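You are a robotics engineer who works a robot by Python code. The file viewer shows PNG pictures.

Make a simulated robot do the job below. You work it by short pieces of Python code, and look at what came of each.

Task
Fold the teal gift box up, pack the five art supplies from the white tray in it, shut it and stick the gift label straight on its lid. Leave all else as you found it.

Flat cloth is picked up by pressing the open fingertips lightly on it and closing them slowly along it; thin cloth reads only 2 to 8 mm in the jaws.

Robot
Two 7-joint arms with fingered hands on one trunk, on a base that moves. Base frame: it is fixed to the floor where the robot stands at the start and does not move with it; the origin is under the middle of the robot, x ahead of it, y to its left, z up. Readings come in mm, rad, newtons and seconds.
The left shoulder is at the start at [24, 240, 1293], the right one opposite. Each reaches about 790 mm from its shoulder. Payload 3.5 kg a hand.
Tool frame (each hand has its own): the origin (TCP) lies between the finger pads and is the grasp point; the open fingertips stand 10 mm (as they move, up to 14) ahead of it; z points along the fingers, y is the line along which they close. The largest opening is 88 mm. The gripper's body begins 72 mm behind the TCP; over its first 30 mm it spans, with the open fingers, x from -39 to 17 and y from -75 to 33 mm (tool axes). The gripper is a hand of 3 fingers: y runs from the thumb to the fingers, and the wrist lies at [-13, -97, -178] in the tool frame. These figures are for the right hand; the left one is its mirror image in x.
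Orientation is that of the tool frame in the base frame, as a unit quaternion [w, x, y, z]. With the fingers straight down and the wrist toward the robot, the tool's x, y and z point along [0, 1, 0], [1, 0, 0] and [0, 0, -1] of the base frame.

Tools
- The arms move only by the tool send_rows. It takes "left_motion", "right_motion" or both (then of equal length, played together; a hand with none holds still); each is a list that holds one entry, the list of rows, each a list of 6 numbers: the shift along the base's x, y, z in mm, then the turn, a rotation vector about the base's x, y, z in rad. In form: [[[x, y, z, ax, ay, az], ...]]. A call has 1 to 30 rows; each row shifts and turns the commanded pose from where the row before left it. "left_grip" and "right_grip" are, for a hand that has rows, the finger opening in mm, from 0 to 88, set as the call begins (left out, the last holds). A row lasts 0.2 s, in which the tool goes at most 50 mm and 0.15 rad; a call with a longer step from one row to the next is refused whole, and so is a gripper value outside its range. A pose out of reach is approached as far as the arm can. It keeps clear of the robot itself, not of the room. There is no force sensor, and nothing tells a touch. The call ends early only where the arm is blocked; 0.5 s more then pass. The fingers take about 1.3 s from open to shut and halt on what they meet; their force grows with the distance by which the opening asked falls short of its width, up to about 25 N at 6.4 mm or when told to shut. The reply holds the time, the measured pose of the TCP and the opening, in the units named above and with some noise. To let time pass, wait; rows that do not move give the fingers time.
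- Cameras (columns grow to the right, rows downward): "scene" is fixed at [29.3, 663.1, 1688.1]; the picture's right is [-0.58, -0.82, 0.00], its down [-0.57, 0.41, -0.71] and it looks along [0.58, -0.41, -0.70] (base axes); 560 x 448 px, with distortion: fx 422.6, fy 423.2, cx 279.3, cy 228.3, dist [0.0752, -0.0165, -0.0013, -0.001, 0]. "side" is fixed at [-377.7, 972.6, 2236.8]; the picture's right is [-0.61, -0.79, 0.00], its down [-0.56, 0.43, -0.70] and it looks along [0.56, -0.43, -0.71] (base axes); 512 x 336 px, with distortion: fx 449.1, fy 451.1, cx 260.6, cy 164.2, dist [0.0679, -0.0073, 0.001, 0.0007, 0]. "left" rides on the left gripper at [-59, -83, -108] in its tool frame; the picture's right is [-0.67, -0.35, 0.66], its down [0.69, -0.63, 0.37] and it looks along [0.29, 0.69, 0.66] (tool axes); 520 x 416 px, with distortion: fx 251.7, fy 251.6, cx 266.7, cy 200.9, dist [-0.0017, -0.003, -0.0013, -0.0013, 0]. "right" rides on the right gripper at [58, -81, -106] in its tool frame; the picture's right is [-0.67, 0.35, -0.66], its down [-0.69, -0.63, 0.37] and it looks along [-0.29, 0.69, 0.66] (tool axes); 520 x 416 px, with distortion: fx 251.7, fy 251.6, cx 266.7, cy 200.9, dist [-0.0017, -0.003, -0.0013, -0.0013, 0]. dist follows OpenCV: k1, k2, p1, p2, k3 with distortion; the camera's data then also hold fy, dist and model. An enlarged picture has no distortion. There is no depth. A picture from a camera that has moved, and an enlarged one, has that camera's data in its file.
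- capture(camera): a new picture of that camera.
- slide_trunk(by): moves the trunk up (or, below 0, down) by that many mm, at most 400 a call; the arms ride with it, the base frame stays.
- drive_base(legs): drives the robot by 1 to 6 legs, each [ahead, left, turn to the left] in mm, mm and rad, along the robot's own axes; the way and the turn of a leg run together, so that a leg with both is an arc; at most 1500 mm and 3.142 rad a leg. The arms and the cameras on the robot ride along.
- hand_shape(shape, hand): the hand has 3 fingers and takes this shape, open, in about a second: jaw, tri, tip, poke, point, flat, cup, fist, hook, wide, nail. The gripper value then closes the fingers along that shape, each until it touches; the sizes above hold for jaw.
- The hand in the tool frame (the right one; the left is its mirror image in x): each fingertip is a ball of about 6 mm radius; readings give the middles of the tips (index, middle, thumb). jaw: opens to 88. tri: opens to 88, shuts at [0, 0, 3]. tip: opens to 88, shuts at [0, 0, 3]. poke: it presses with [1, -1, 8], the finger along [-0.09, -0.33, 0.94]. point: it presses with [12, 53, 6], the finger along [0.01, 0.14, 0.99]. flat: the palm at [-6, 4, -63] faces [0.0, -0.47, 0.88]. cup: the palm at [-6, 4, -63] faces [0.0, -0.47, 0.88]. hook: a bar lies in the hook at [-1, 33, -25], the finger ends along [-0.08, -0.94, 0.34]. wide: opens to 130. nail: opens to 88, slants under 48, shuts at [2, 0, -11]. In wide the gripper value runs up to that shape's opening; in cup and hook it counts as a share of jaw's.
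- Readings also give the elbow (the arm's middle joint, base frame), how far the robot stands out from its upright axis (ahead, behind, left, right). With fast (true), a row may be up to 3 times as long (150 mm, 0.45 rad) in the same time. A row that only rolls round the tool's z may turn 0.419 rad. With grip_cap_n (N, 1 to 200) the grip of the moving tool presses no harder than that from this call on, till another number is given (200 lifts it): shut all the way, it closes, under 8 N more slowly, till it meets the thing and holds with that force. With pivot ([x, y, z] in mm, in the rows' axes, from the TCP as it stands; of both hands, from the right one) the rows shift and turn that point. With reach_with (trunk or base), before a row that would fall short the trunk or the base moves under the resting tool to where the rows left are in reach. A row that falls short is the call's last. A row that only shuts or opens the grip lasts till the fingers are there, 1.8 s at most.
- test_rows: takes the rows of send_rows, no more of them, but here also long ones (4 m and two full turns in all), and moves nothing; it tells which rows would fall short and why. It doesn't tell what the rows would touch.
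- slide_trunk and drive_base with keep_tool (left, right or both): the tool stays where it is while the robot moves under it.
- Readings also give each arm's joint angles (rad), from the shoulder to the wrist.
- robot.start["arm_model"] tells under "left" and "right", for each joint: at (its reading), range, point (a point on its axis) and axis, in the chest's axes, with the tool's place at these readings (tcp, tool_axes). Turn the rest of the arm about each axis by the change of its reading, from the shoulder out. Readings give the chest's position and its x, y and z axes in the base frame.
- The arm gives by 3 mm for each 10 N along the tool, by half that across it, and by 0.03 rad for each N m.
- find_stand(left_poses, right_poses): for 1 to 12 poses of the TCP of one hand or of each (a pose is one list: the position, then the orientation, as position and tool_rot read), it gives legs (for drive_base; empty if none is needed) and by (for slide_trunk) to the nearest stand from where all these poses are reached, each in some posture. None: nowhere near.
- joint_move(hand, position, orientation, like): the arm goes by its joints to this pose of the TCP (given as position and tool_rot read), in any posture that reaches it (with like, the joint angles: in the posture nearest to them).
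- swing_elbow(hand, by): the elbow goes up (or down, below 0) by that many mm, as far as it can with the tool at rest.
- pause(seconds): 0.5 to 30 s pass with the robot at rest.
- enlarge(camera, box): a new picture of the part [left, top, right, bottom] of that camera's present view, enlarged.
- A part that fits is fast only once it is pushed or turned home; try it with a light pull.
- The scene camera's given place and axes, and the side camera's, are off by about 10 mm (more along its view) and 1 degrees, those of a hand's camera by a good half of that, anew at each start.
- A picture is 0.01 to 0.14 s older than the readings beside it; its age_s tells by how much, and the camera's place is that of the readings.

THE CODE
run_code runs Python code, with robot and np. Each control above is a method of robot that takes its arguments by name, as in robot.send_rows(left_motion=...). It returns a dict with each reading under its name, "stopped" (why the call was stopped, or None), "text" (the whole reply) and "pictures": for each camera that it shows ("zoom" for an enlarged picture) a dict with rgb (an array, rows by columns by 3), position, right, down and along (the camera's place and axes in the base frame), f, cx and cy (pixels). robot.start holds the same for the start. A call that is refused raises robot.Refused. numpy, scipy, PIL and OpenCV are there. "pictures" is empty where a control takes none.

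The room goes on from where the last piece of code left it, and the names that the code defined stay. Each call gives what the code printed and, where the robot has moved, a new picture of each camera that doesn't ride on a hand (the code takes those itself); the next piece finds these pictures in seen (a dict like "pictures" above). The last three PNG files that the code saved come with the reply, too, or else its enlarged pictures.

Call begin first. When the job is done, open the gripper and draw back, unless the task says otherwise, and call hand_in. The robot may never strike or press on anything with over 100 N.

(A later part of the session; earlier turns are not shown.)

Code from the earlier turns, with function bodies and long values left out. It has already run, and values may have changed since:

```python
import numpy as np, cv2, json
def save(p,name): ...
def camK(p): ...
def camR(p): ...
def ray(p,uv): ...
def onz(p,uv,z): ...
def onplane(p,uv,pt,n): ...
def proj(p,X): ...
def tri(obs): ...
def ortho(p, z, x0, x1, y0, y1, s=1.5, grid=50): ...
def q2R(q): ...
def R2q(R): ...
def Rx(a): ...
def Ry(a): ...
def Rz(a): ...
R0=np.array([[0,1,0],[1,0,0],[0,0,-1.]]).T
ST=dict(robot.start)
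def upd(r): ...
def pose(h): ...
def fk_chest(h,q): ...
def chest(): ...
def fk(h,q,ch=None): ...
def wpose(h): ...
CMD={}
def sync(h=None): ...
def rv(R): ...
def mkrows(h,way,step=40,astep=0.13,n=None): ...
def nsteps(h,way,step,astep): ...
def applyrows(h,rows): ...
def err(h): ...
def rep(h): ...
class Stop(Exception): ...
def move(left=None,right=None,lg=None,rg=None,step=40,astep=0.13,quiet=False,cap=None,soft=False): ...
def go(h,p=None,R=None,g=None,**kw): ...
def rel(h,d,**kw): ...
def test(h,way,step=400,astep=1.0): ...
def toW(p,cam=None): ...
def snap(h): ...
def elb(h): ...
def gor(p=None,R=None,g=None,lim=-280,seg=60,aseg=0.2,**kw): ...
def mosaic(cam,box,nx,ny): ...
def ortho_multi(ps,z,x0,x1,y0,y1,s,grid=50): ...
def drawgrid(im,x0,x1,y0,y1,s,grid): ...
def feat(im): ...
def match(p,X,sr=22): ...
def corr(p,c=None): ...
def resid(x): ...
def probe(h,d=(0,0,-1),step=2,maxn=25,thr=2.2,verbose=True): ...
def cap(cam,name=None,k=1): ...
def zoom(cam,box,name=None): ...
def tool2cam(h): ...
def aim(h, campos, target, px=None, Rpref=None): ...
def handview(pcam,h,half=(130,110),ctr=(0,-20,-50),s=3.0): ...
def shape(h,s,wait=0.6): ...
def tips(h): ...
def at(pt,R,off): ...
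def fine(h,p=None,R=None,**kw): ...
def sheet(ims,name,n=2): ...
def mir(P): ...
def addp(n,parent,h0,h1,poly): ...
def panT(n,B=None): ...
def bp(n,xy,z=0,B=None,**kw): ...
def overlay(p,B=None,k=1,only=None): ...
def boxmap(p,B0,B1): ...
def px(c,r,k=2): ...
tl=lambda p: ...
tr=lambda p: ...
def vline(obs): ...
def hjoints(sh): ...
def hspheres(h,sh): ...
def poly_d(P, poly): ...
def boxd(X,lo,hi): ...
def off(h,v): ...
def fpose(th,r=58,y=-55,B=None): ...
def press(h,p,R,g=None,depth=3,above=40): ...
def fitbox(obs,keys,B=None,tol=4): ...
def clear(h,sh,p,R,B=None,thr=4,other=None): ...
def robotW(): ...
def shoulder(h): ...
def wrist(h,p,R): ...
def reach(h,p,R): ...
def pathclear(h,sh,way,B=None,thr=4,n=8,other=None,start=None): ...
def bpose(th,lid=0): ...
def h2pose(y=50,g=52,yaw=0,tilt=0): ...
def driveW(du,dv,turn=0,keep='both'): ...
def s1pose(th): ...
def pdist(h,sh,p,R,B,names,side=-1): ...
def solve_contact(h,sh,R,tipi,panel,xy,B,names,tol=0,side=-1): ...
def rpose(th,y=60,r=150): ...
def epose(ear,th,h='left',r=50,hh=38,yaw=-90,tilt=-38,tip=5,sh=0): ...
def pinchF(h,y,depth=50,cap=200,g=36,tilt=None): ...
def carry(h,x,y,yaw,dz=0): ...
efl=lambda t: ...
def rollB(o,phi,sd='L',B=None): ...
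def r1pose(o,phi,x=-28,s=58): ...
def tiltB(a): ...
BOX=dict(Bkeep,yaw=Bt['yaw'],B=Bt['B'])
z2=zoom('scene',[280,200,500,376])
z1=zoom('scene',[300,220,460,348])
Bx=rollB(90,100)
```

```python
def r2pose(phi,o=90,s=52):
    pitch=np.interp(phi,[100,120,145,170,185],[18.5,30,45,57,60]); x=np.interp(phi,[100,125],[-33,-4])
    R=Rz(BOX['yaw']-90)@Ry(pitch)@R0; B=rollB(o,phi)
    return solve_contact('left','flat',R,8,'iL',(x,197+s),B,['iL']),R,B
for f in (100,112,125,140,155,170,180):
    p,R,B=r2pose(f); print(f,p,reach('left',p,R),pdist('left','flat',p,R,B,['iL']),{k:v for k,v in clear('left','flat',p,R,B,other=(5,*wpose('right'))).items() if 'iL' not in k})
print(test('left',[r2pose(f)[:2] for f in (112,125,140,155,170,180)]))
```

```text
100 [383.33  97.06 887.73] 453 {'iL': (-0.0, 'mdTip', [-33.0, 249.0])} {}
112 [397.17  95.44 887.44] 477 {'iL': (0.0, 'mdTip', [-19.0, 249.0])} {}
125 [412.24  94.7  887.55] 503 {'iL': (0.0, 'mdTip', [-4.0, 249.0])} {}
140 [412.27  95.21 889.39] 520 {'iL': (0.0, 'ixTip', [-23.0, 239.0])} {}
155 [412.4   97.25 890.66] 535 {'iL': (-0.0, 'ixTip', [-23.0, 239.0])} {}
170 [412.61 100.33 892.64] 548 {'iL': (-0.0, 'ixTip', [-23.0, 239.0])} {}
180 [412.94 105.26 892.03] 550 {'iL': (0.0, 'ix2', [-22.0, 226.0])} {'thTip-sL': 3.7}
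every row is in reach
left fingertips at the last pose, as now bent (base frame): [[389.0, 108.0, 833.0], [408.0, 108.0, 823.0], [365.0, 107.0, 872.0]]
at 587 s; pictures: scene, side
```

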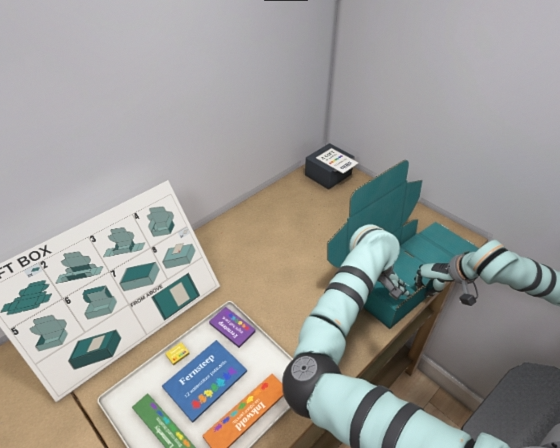

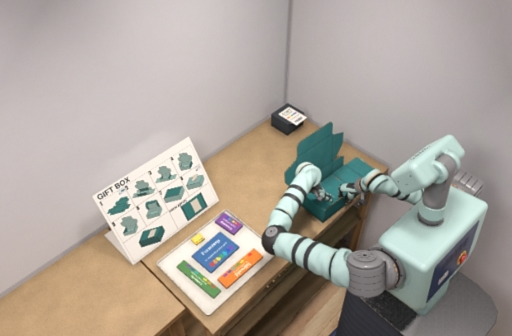

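```python
move(left=[r2pose(f)[:2] for f in (112,125,140,155)],step=4,astep=0.07)
z1=zoom('scene',[300,220,460,348]); Bx=rollB(90,155); z3=zoom('side',[270,150,380,235])
save(overlay(z1,Bx,k=2),'a.png'); sheet([overlay(cap('left'),Bx),overlay(cap('right'),Bx),z3],'b.png',3); rep('right'); print(ST['left_fingertips'])
```

```text
left: p=[414.15  94.27 890.9 ] err=[ 1.74 -2.98  0.24] rot=[-0.45  0.21  0.18] w=0.0 elbow=[ 307.11  285.27 1122.5 ] q=[1.578, 0.182, -1.351, 1.079, 2.053, -2.012, 0.297]
right: p=[340.99 -56.34 831.  ] err=[ 2.33 -1.5   2.5 ] rot=[ 0.24 -0.09 -0.04] w=0.7 elbow=[  45.91 -253.5   898.  ] q=[0.298, 0.553, -0.456, 2.251, 0.826, -1.861, 1.225]
[[-9.8, 80.8, -20.7], [10.3, 89.1, -15.8], [-34.6, 46.2, -39.5]]
at 590 s; pictures: scene, side, a.png, b.png
```

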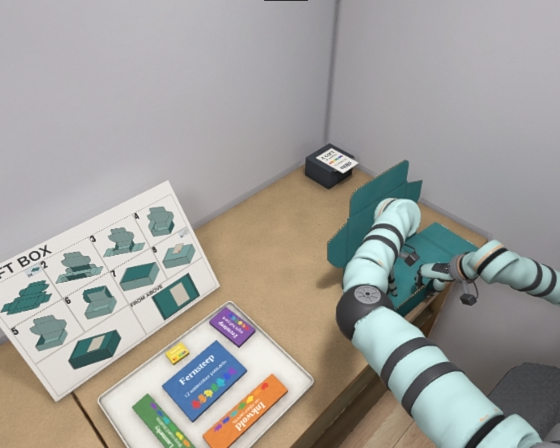

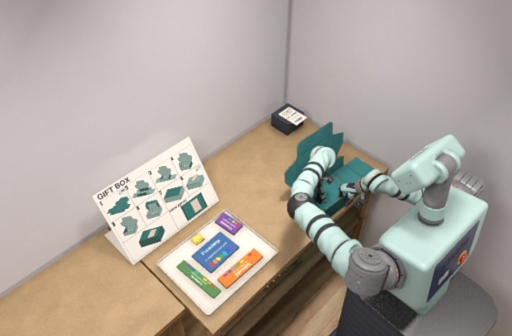

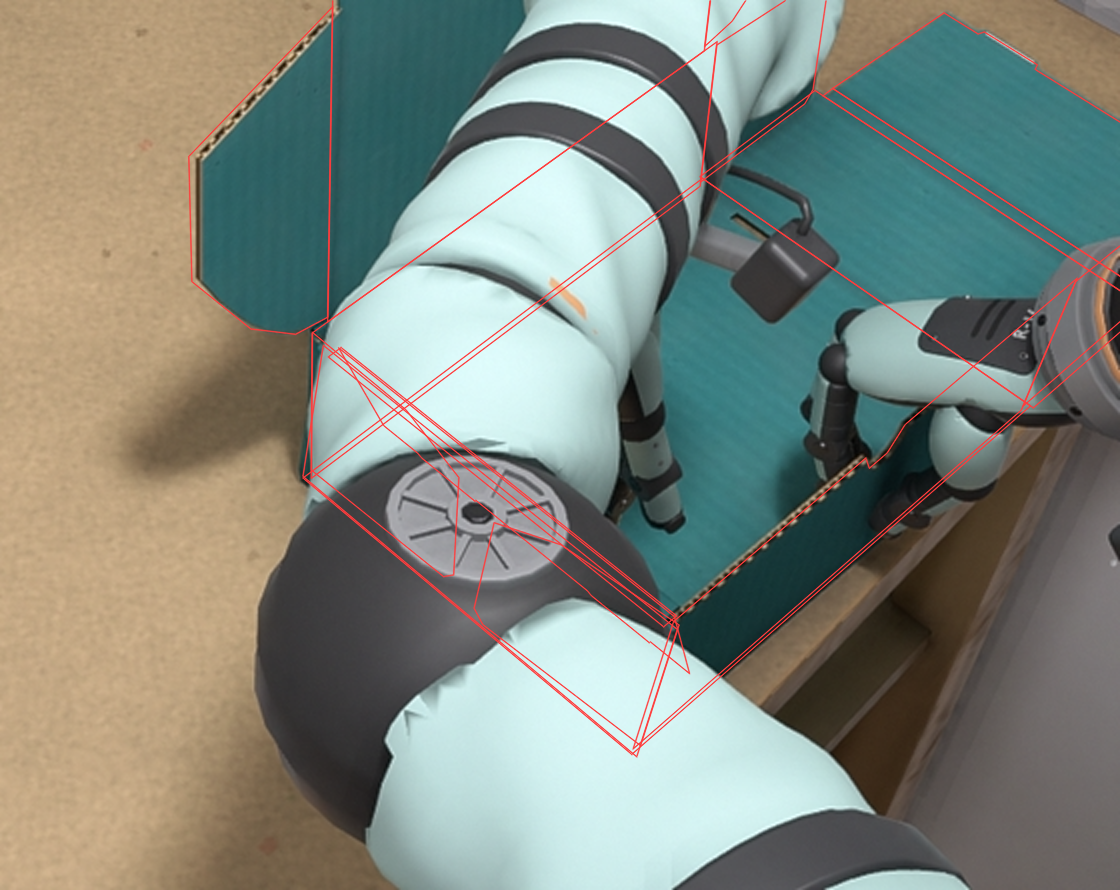

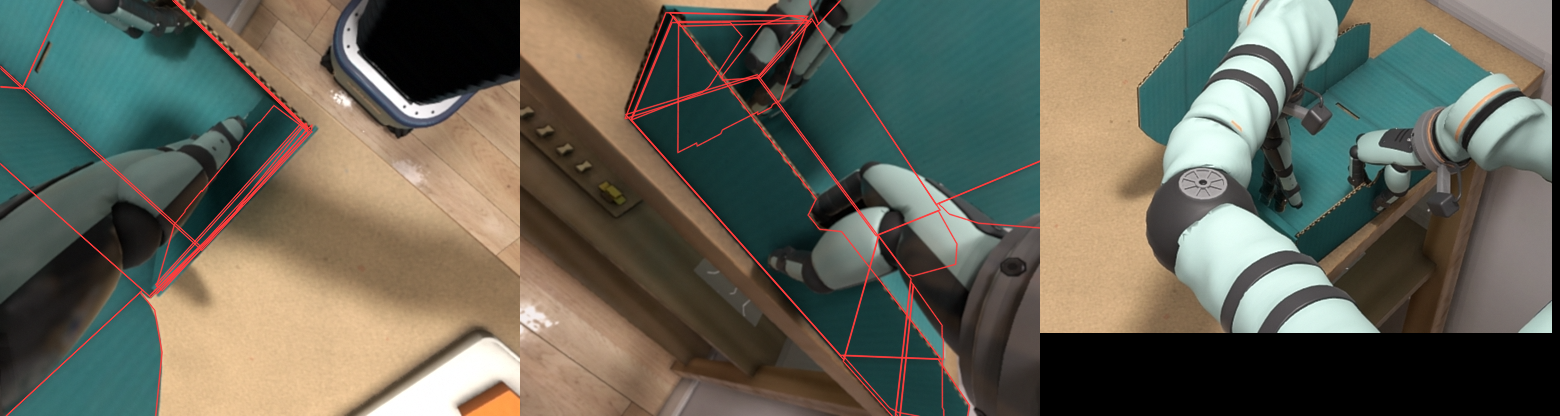

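```python
ims=[]
for f in (165,175,183,190):
    go('left',*r2pose(f)[:2],step=3,astep=0.07,quiet=True); print(f,err('left')[0],ST['left_fingertips'][:2],err('right')[0])
    ims.append(zoom('left',[170,60,380,260]))
sheet(ims,'a.png'); sheet([overlay(cap('left'),rollB(90,180)),overlay(cap('right'),rollB(90,180)),zoom('side',[270,150,380,235])],'b.png',3)
```

```text
165 [ 1.09 -1.8  -0.03] [[-9.8, 80.8, -20.7], [9.0, 88.6, -17.4]] [ 2.33 -1.5   2.5 ]
175 [ 1.71 -1.95 -0.62] [[-9.8, 80.8, -20.7], [9.5, 90.4, -16.8]] [ 2.33 -1.5   2.5 ]
183 [ 3.37 -3.06 -0.  ] [[-9.8, 80.8, -20.7], [9.0, 89.0, -17.1]] [ 2.31 -1.6   2.4 ]
190 [ 1.65 -3.59 -1.16] [[-9.8, 80.8, -20.7], [9.0, 88.7, -16.4]] [ 2.33 -1.5   2.4 ]
at 594 s; pictures: scene, side, a.png, b.png
```

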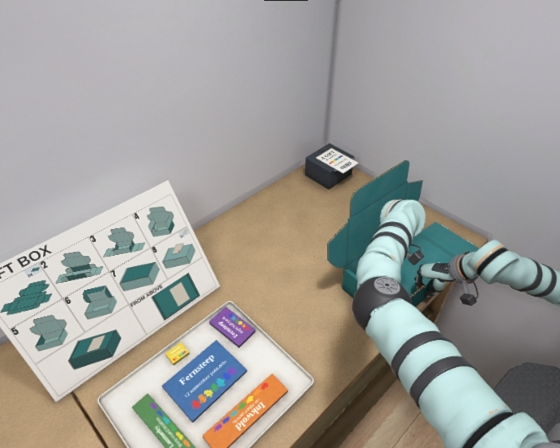

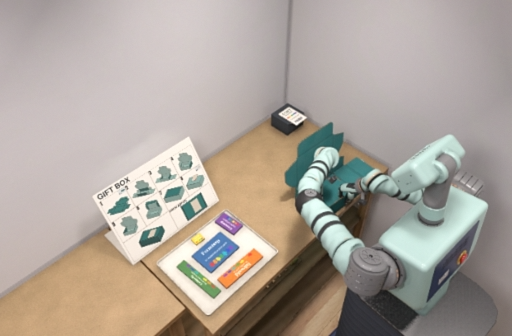

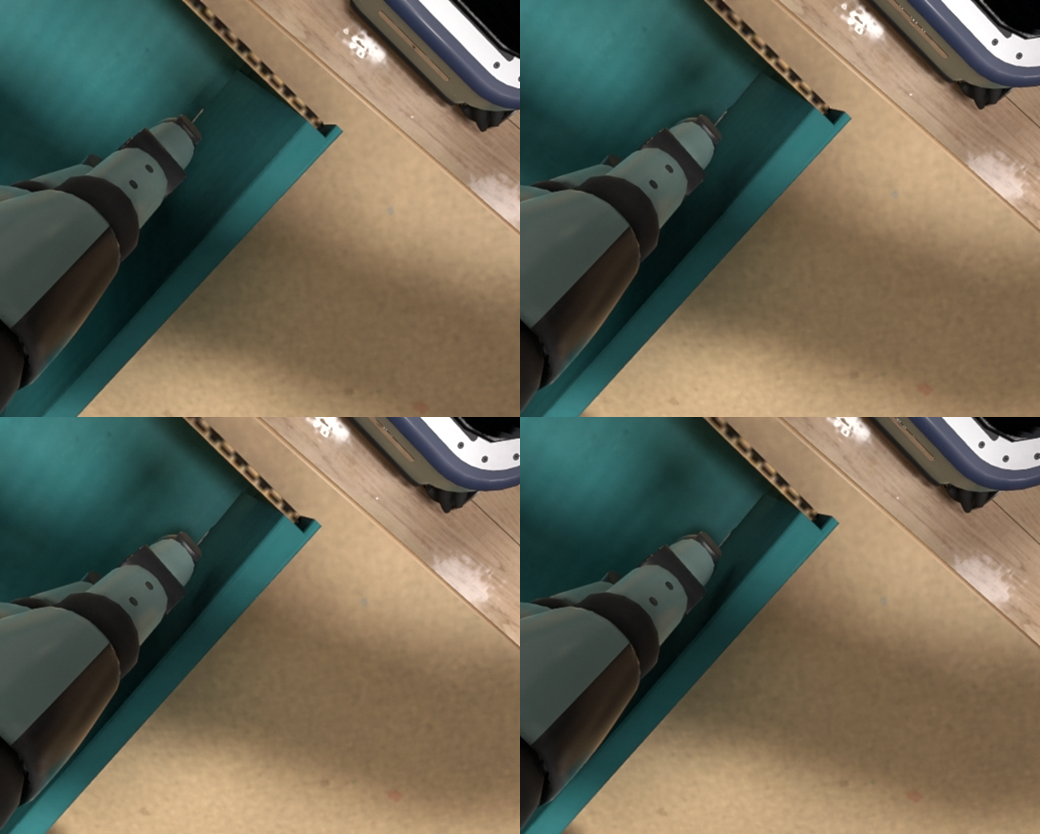

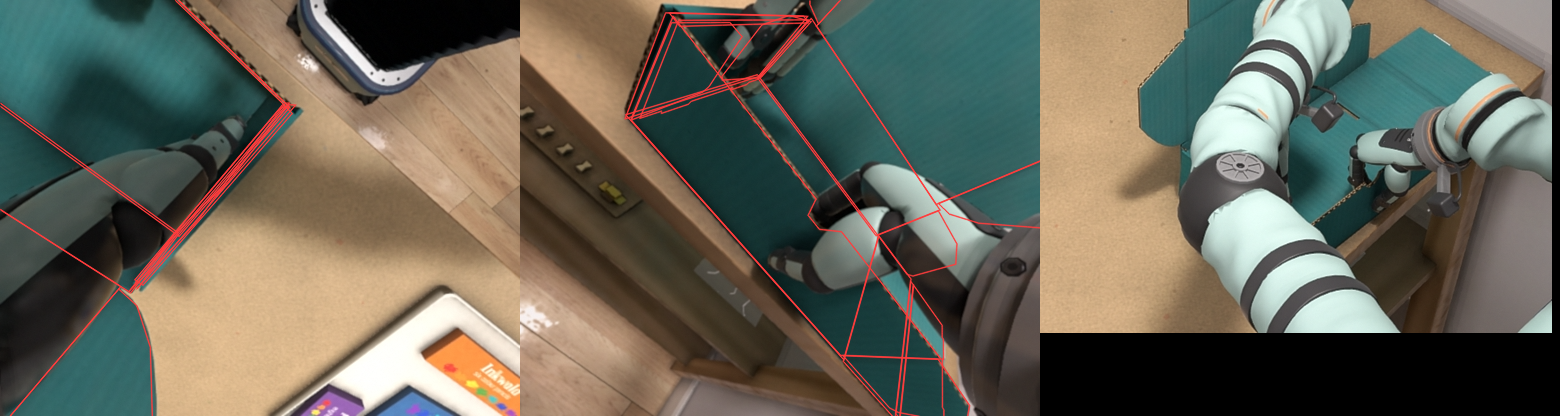

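```python
ims=[]; dy=Rz(BOX['yaw'])@np.array([0,1.,0])
for i in range(4):
    rel('left',dy*3,quiet=True); print(err('left')[0],ST['left_fingertips'],err('right')[0])
    ims.append(zoom('left',[200,70,320,170]))
sheet(ims,'a.png'); sheet([overlay(cap('left'),rollB(90,180)),overlay(cap('right'),rollB(90,180)),zoom('side',[270,150,380,235])],'b.png',3)
```

```text
[ 2.27 -3.98 -1.06] [[-9.8, 80.8, -20.7], [9.0, 89.6, -16.7], [-34.6, 46.2, -39.5]] [ 2.21 -1.58  2.4 ]
[ 0.93 -3.96 -1.56] [[-10.1, 82.2, -22.0], [9.1, 90.0, -18.2], [-34.4, 48.7, -40.0]] [ 2.31 -1.6   2.4 ]
[ 1.41 -5.84 -0.96] [[-10.1, 82.2, -22.0], [9.1, 90.0, -18.2], [-34.2, 48.2, -40.3]] [ 2.19 -1.07  2.4 ]
[-0.96 -5.25  0.54] [[-10.4, 81.1, -21.6], [7.2, 89.1, -16.3], [-34.2, 48.2, -40.3]] [ 1.84 -0.1   2.6 ]
at 597 s; pictures: scene, side, a.png, b.png
```

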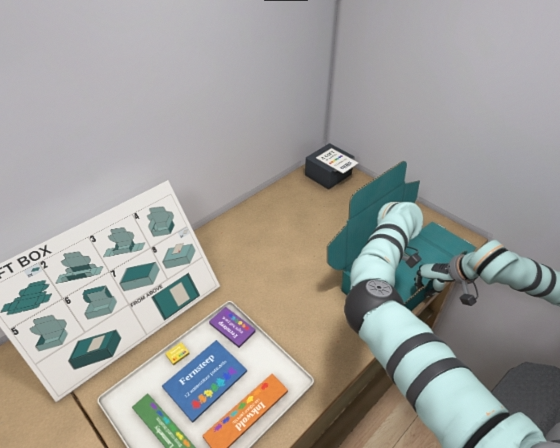

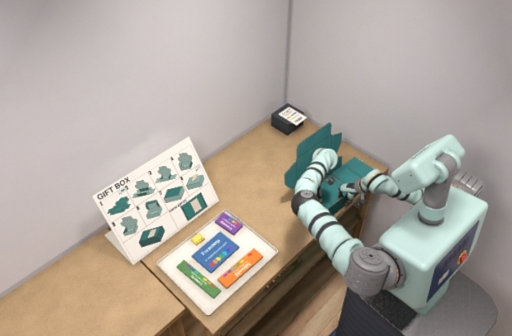

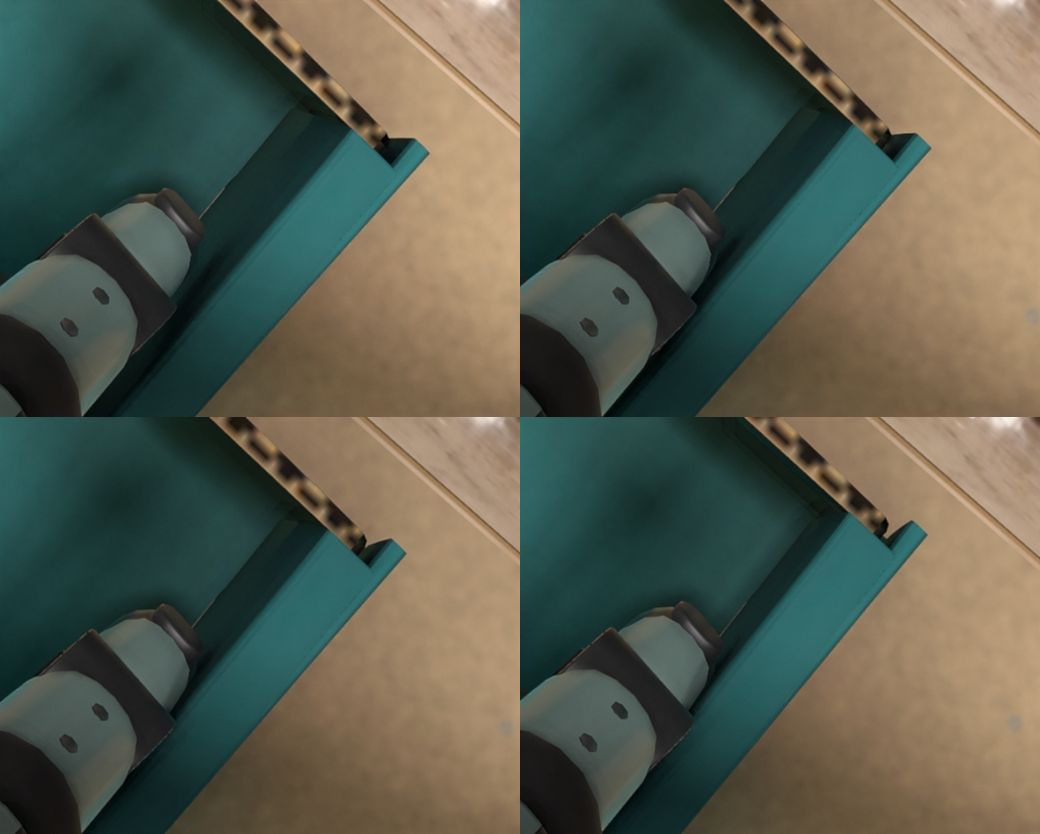

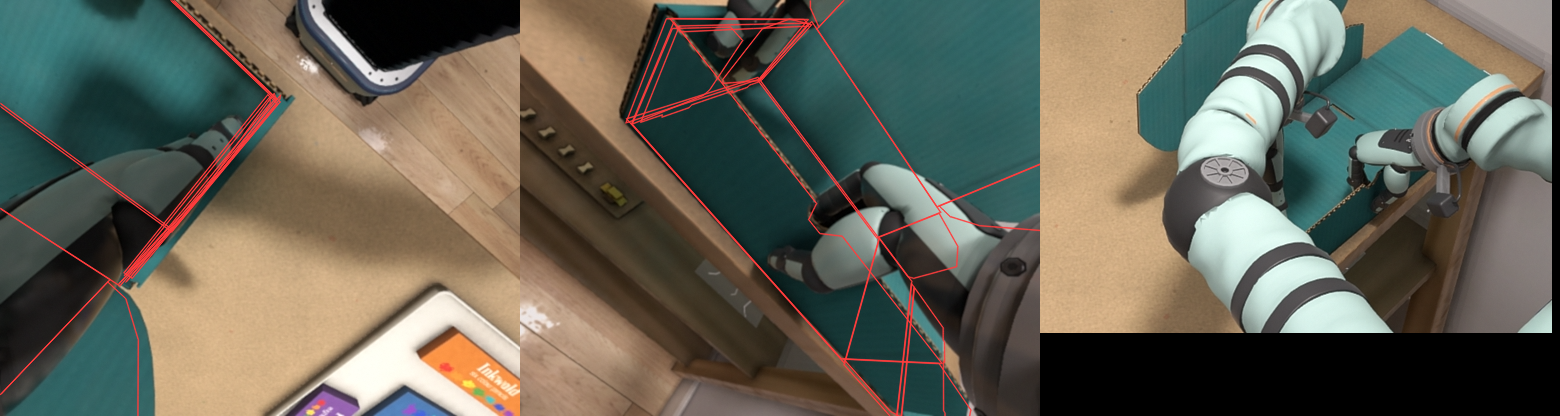

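```python
ims=[]
for d in (-14,-14,-14):
    rel('left',dy*d+[0,0,2],step=5,quiet=True); ims.append(zoom('left',[170,60,380,260]))
sheet(ims,'a.png',3); sheet([overlay(cap('left'),rollB(90,180)),overlay(cap('right'),rollB(90,180)),zoom('side',[270,150,380,235])],'b.png',3)
```

```text
at 600 s; pictures: scene, side, a.png, b.png
```

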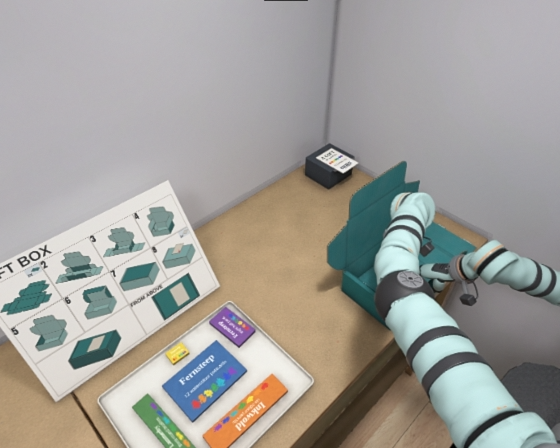

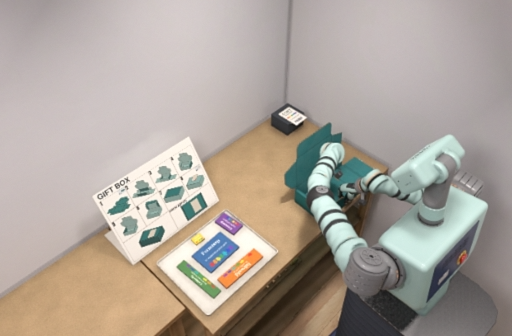

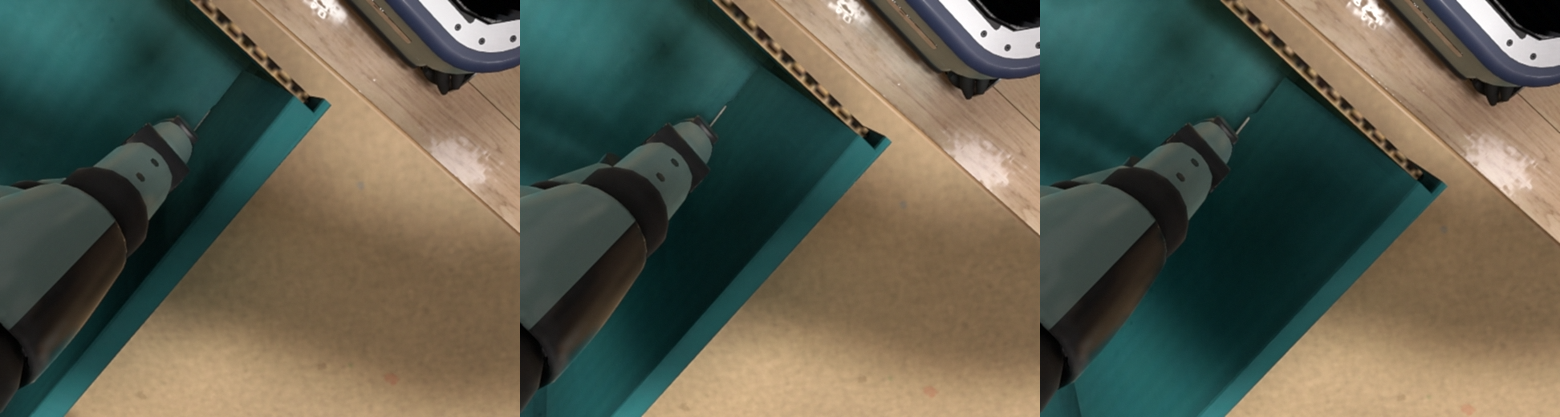

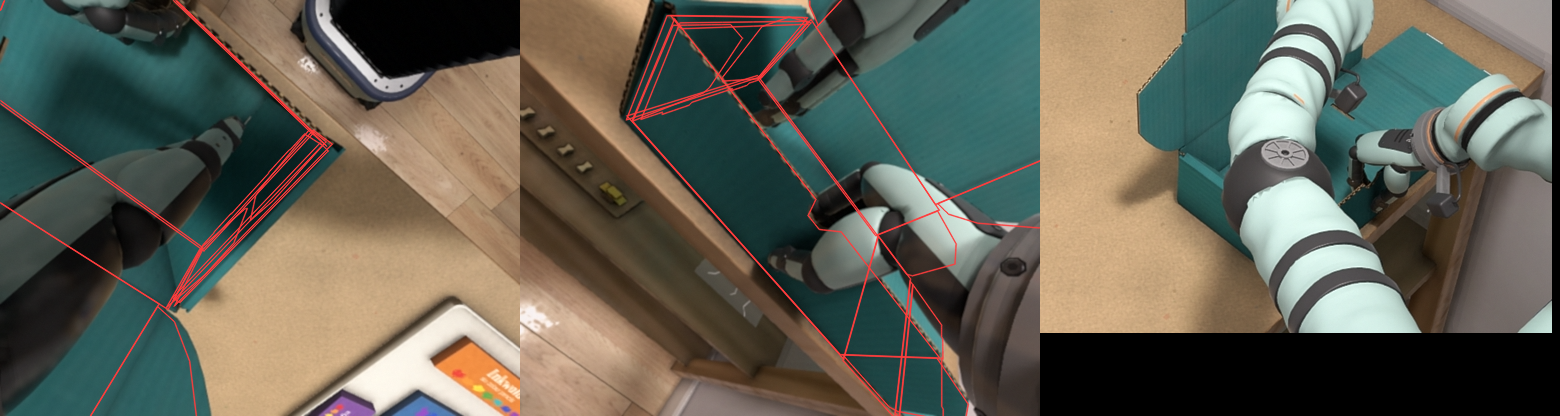

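```python
move(left=[r2pose(f)[:2] for f in (125,112)],step=6,astep=0.08,quiet=True)
p,R=CMD['left']; go('left',p+[0,8,35],R,step=8,quiet=True); c0=cap('left')
go('left',p+[-10,60,85],Rz(BOX['yaw']-90)@Ry(0)@R0,step=20)
go('left',p+[-30,140,85],Rz(BOX['yaw']-90)@Ry(0)@R0,step=20)
z1=zoom('scene',[300,220,460,348]); Bx=rollB(85,110)
save(overlay(z1,Bx,k=2),'a.png'); sheet([overlay(c0,Bx),overlay(cap('left'),Bx),overlay(cap('right'),Bx)],'b.png',3)
```

```text
left: p=[388.1  154.19 973.6 ] err=[ 0.93 -1.25  1.16] rot=[ 0.09 -0.24  0.07] w=80.7 elbow=[ 277.58  497.71 1091.9 ] q=[1.196, 0.819, -0.862, 1.826, 2.035, -1.445, -0.033]
left: p=[367.37 233.   970.6 ] err=[ 0.2  -2.44 -1.84] rot=[-0.15 -0.33  0.07] w=80.7 elbow=[ 230.73  566.28 1091.7 ] q=[1.037, 1.049, -0.745, 1.984, 2.142, -1.452, -0.134]
at 607 s; pictures: scene, side, a.png, b.png
```

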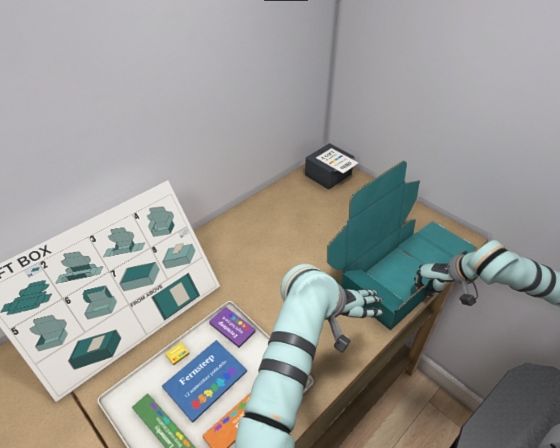

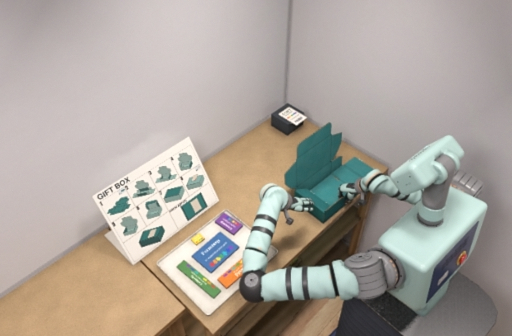

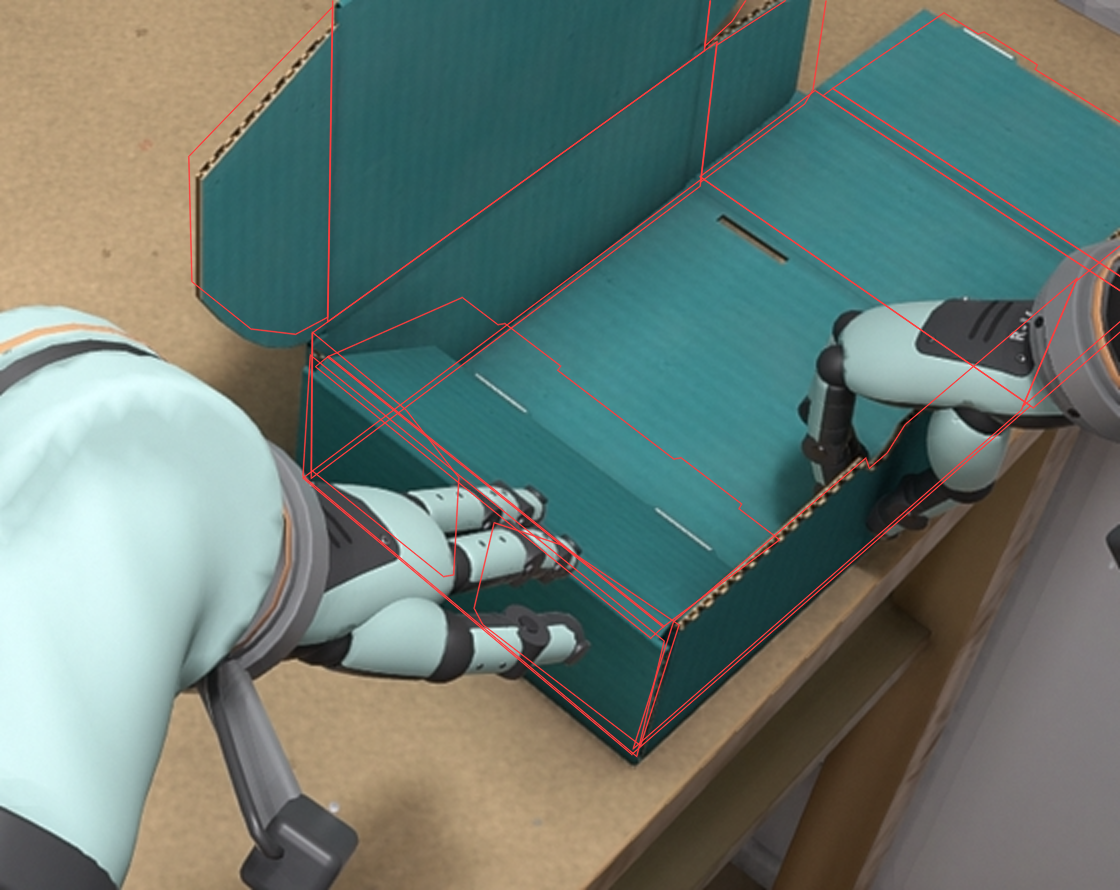

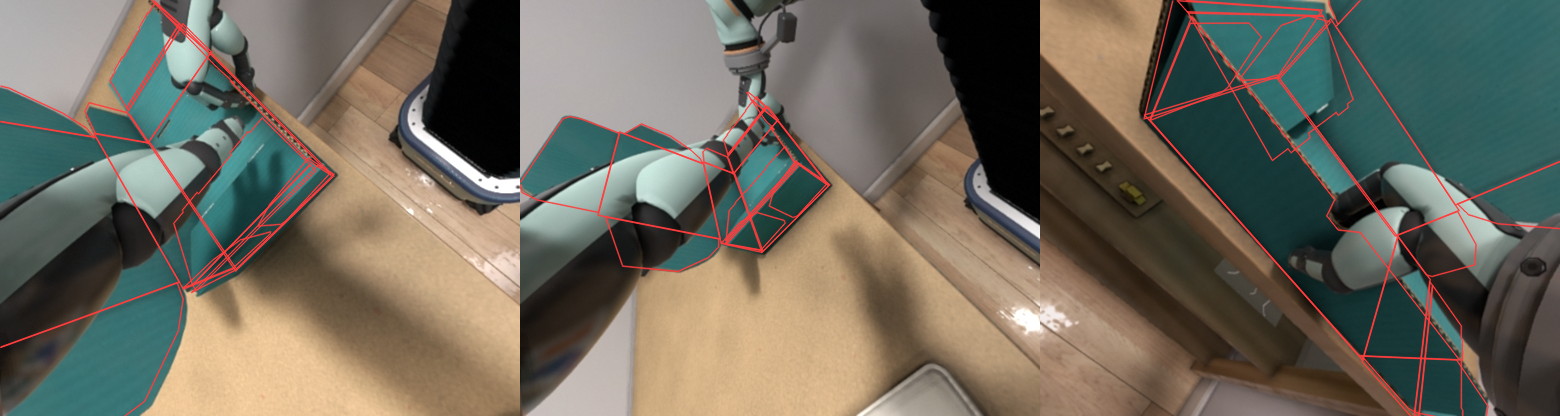

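```python
BOX.update(rollB(84,130))
fitbox([(z1,'iR',(71,-270),px(925,10)),(z1,'base',(40.5,-108.7),px(753,239)),(z1,'dL',(271,170.3),px(199,180)),(z1,'oL',(-78,190.5),px(669,644)),(z1,'oL',(78,190.5),px(306,366)),(z1,'iL',(71,270),px(440,346)),(z1,'F',(-151.7,11),px(865,461))],['x','y','yaw','oL','iL','B'],tol=7)
shape('left','jaw'); go('left',g=70,quiet=True); upd(robot.pause(seconds=0.5)); sync('left')
Rj=Rz(BOX['yaw']-90)@R0
def jp(y,h,x=-3): return bp('base',(x,y))+[0,0,h+3]
print(clear('left',70,jp(114,32),Rj,rollB(88,142),other=(5,*wpose('right'))),clear('left',10,jp(113,20),Rj,rollB(90,180),other=(5,*wpose('right'))))
fine('left',jp(116,95),Rj); go('left',jp(116,50),Rj,step=10); go('left',jp(114,32),Rj,step=4)
c0=cap('left')
go('left',g=50,quiet=True); go('left',jp(114,25),Rj,g=32,step=3); 
z1=zoom('scene',[300,220,460,348]); Bx=rollB(88,160)
save(overlay(z1,Bx,k=2),'a.png'); sheet([overlay(c0,rollB(88,142)),overlay(cap('left'),Bx),overlay(cap('right'),Bx)],'b.png',3)
```

```text
{'x': 415.7, 'y': -47.7, 'yaw': -2.5, 'oL': 85.7, 'iL': 34.0, 'B': 84.6} resid [ 0.1  0.1  0.2 -0.1  0.  -0.1  0.5  1.4  1.  -0.5 -1.1 -0.6 -0.7 -0.3]
{'ix2-iL': 0.3, 'ixTip-iL': -5.1, 'mdTip-iL': -4.7} {'thTip-eFL': -2.3, 'thTip-eBL': 3.9, 'thTip-oL': -2.0, 'ix2-iL': 2.0, 'ixTip-iL': -2.5, 'mdTip-iL': -1.5}
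left: p=[417.82  71.42 903.1 ] err=[0.05 3.1  2.1 ] rot=[-0.09  0.24 -0.31] w=71.2 elbow=[ 290.51  418.91 1051.9 ] q=[1.199, 0.513, -0.942, 1.51, 1.838, -1.36, -0.127]
left: p=[416.46  66.06 855.  ] err=[-1.3  -2.26 -1.  ] rot=[-0.22  0.14  0.27] w=71.2 elbow=[ 280.35  410.4  1024.6 ] q=[1.126, 0.461, -0.965, 1.442, 1.754, -1.29, -0.208]
left: p=[418.07  64.09 838.2 ] err=[ 0.4  -2.23  0.2 ] rot=[-0.22  0.14  0.15] w=69.7 elbow=[ 277.9   405.12 1015.7 ] q=[1.105, 0.435, -0.972, 1.401, 1.73, -1.265, -0.248]
left: p=[417.41  64.4  831.  ] err=[-0.26 -1.93 -0.  ] rot=[-0.09  0.24  0.15] w=40.1 elbow=[ 276.26  406.29 1009.9 ] q=[1.093, 0.429, -0.974, 1.391, 1.723, -1.257, -0.264]
at 620 s; pictures: scene, side, a.png, b.png
```

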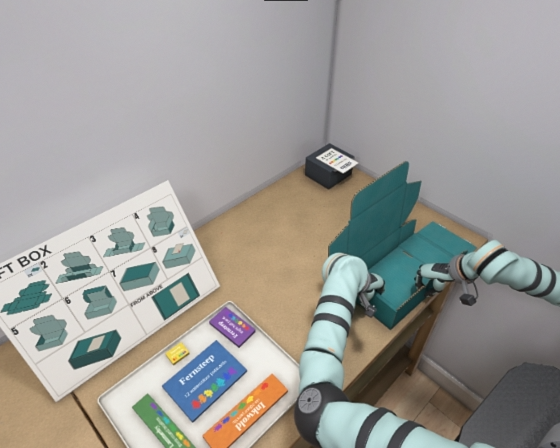

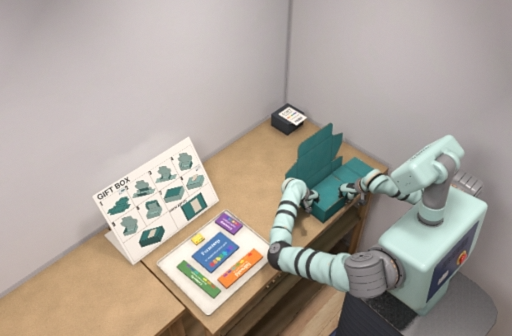

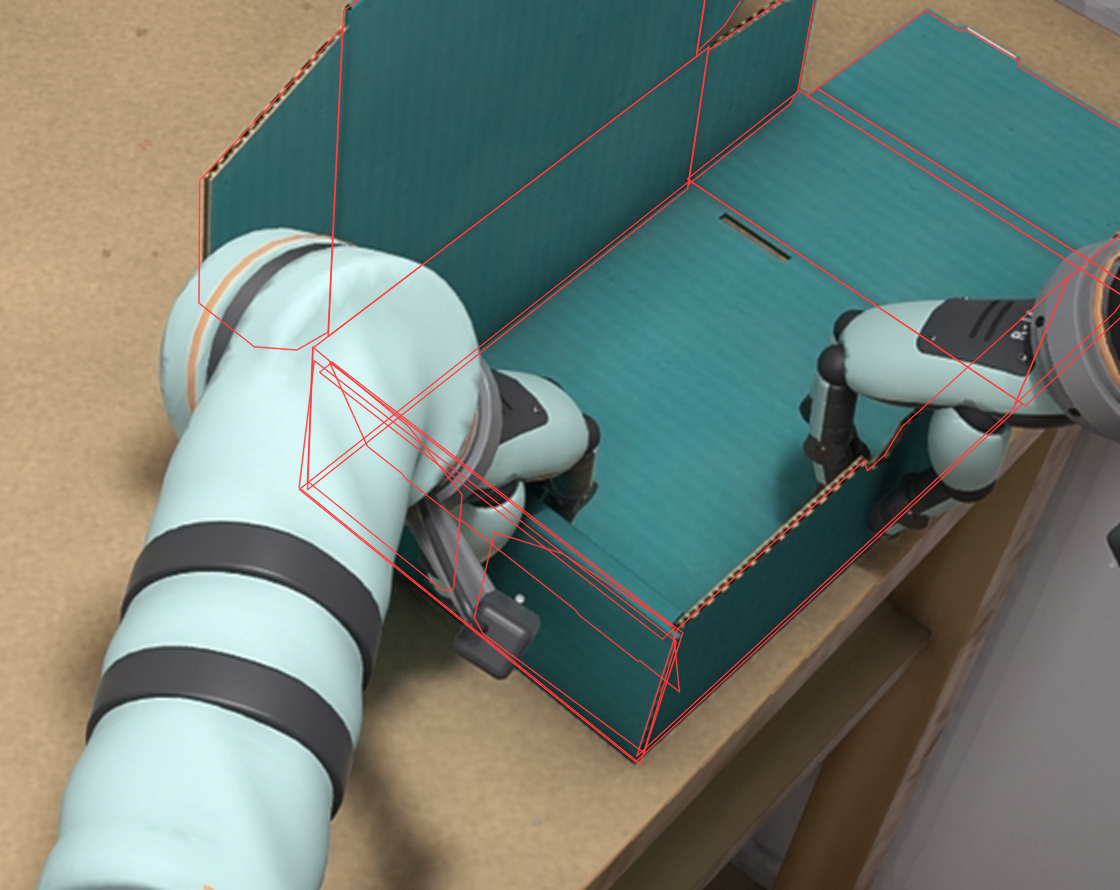

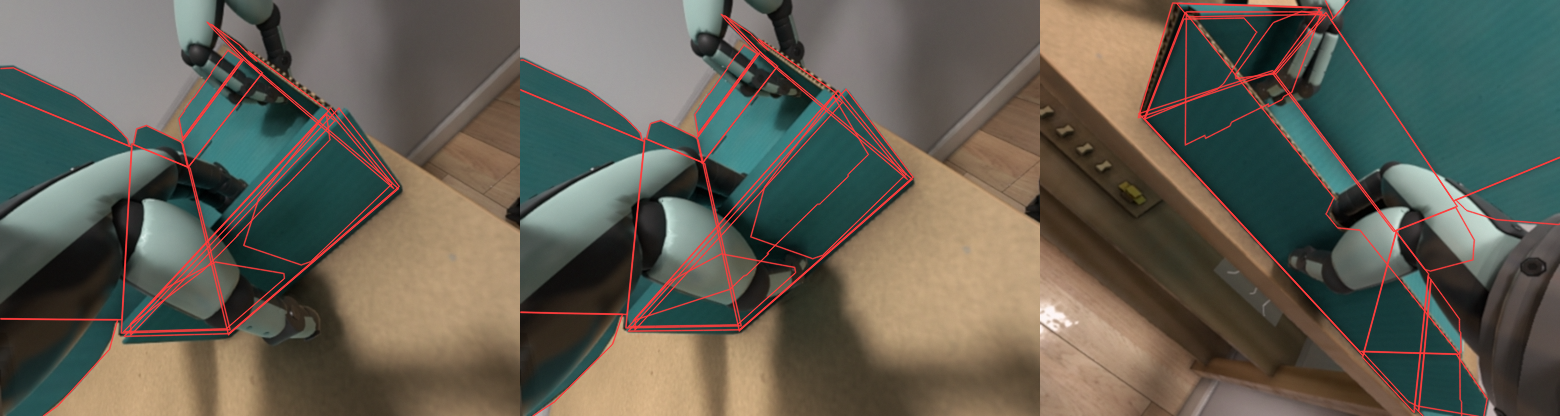

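```python
go('left',jp(114,17),Rj,g=26,step=3); print(ST['left_fingertips'])
for g in (18,12,0):
    go('left',g=g,quiet=True,cap=200); upd(robot.pause(seconds=0.5)); print(g,ST['left_gripper_width'],ST['left_fingertips'],err('left')[0])
c0=cap('left'); r0=cap('right')
go('left',g=60,quiet=True); upd(robot.pause(seconds=1)); 
z1=zoom('scene',[300,220,460,348]); Bx=rollB(90,180)
save(overlay(z1,Bx,k=2),'a.png'); sheet([c0,cap('left'),r0,cap('right')],'b.png',2)
```

```text
left: p=[417.29  64.92 822.5 ] err=[-0.38 -1.4  -0.5 ] rot=[-0.09  0.24  0.27] w=25.1 elbow=[ 273.95  400.68 1008.5 ] q=[1.079, 0.422, -0.977, 1.382, 1.709, -1.244, -0.278]
[[-4.2, 19.3, 2.8], [8.6, 18.3, 3.2], [0.3, -20.4, 3.2]]
18 15.3 [[-5.1, 11.9, 3.4], [9.3, 12.1, 3.6], [0.1, -10.2, 0.9]] [-1.96 -1.76 -0.4 ]
12 12.5 [[-5.5, 12.3, 2.9], [8.8, 11.5, 3.5], [0.5, -11.6, 3.4]] [-1.99 -1.35 -0.5 ]
0 4.7 [[-5.8, 8.8, 2.9], [9.7, 9.6, 3.5], [-1.0, -6.4, 1.7]] [-1.84 -0.36 -1.  ]
at 629 s; pictures: scene, side, a.png, b.png
```

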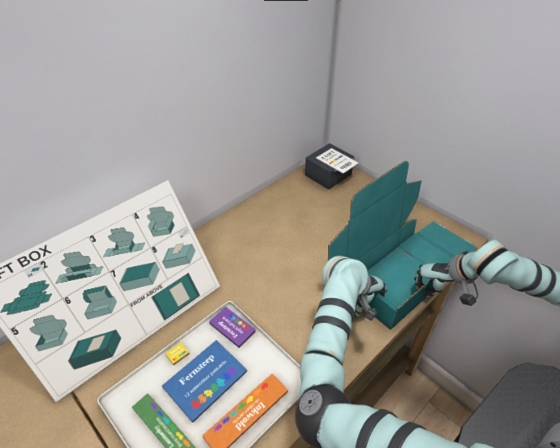

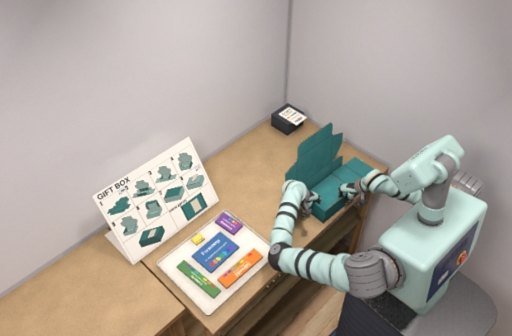

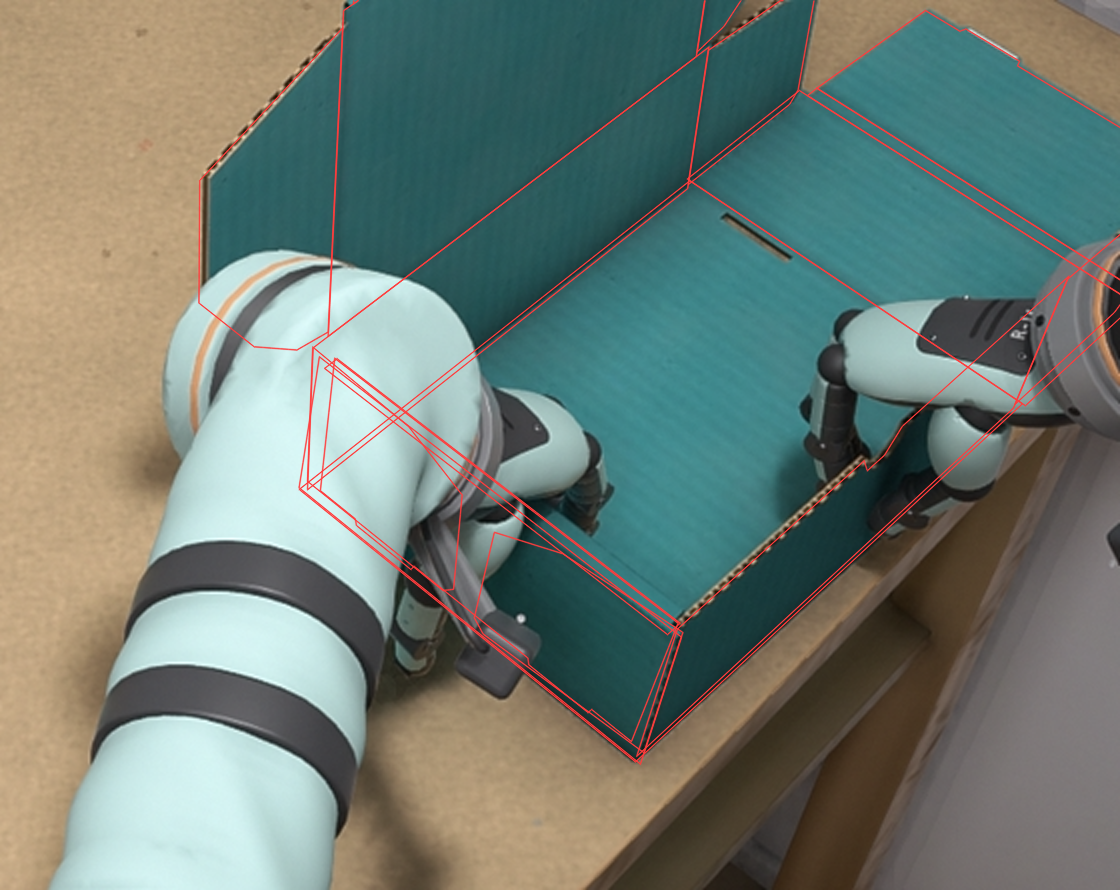

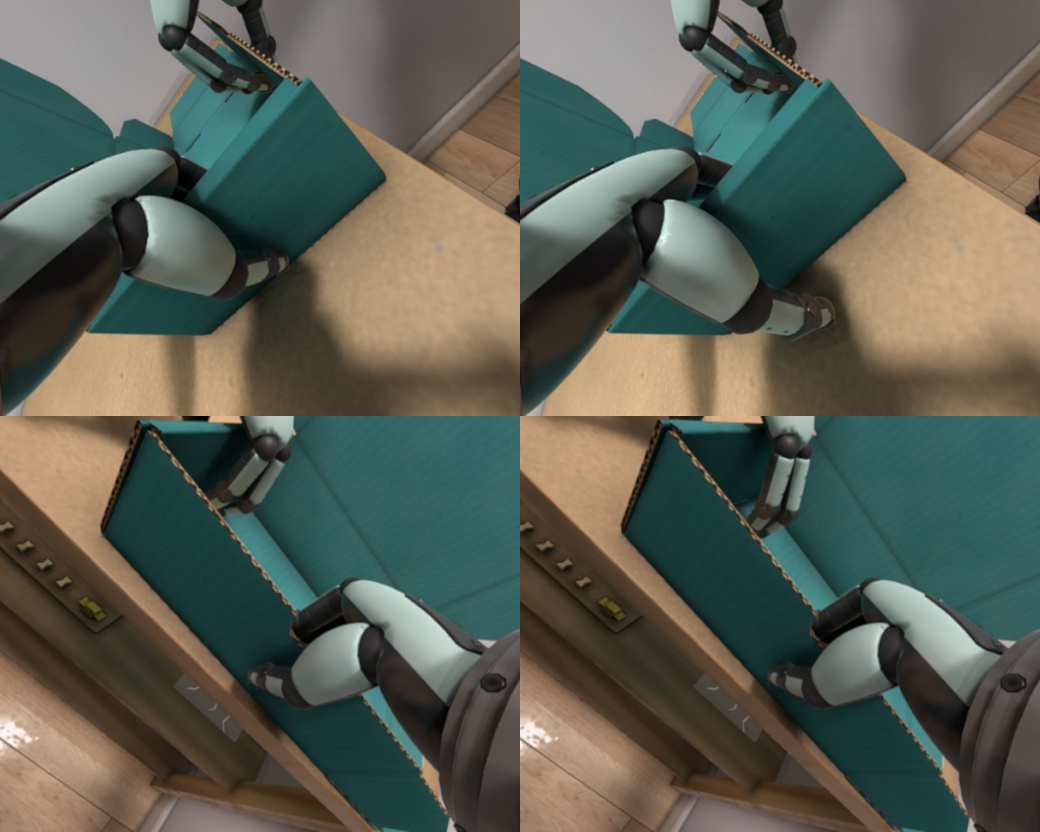

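```python
BOX.update(rollB(90,180)); BOX.update(eFL=90,eBL=90)
go('left',jp(114,110),Rj,step=20); go('left',jp(200,140,x=-30),Rj,step=25)
rel('right',[0,0,3],quiet=True); go('right',g=30,quiet=True); gor(CMD['right'][0]+[0,0,75],step=15)
c=cap('right'); uv=proj(c,bp('base',(10,108))); print(uv)
zz=zoom('right',[max(0,uv[0]-90),max(0,uv[1]-80),uv[0]+90,uv[1]+64],'b.png')
z1=zoom('scene',[280,200,500,376]); save(overlay(z1,k=2),'a.png'); save(overlay(c,k=2),'c.png')
```

```text
left: p=[415.15  67.99 913.5 ] err=[-2.53  1.67 -2.5 ] rot=[-0.09  0.24  0.27] w=57.7 elbow=[ 297.15  416.75 1058.8 ] q=[1.222, 0.52, -0.944, 1.529, 1.847, -1.365, -0.087]
left: p=[392.8  153.85 944.  ] err=[-1.65  0.43 -2.  ] rot=[-0.01 -0.11  0.15] w=57.7 elbow=[ 273.52  497.64 1071.6 ] q=[1.127, 0.785, -0.857, 1.801, 1.963, -1.422, -0.059]
right: p=[339.4  -55.48 905.7 ] err=[ 0.74 -0.64 -0.8 ] rot=[ 0.25  0.07 -0.11] w=29.5 elbow=[  89.41 -237.71  904.9 ] q=[0.426, 0.492, -0.33, 2.374, 1.164, -2.292, 1.429]
[165.53 137.23]
at 636 s; pictures: scene, side, b.png, a.png, c.png
```

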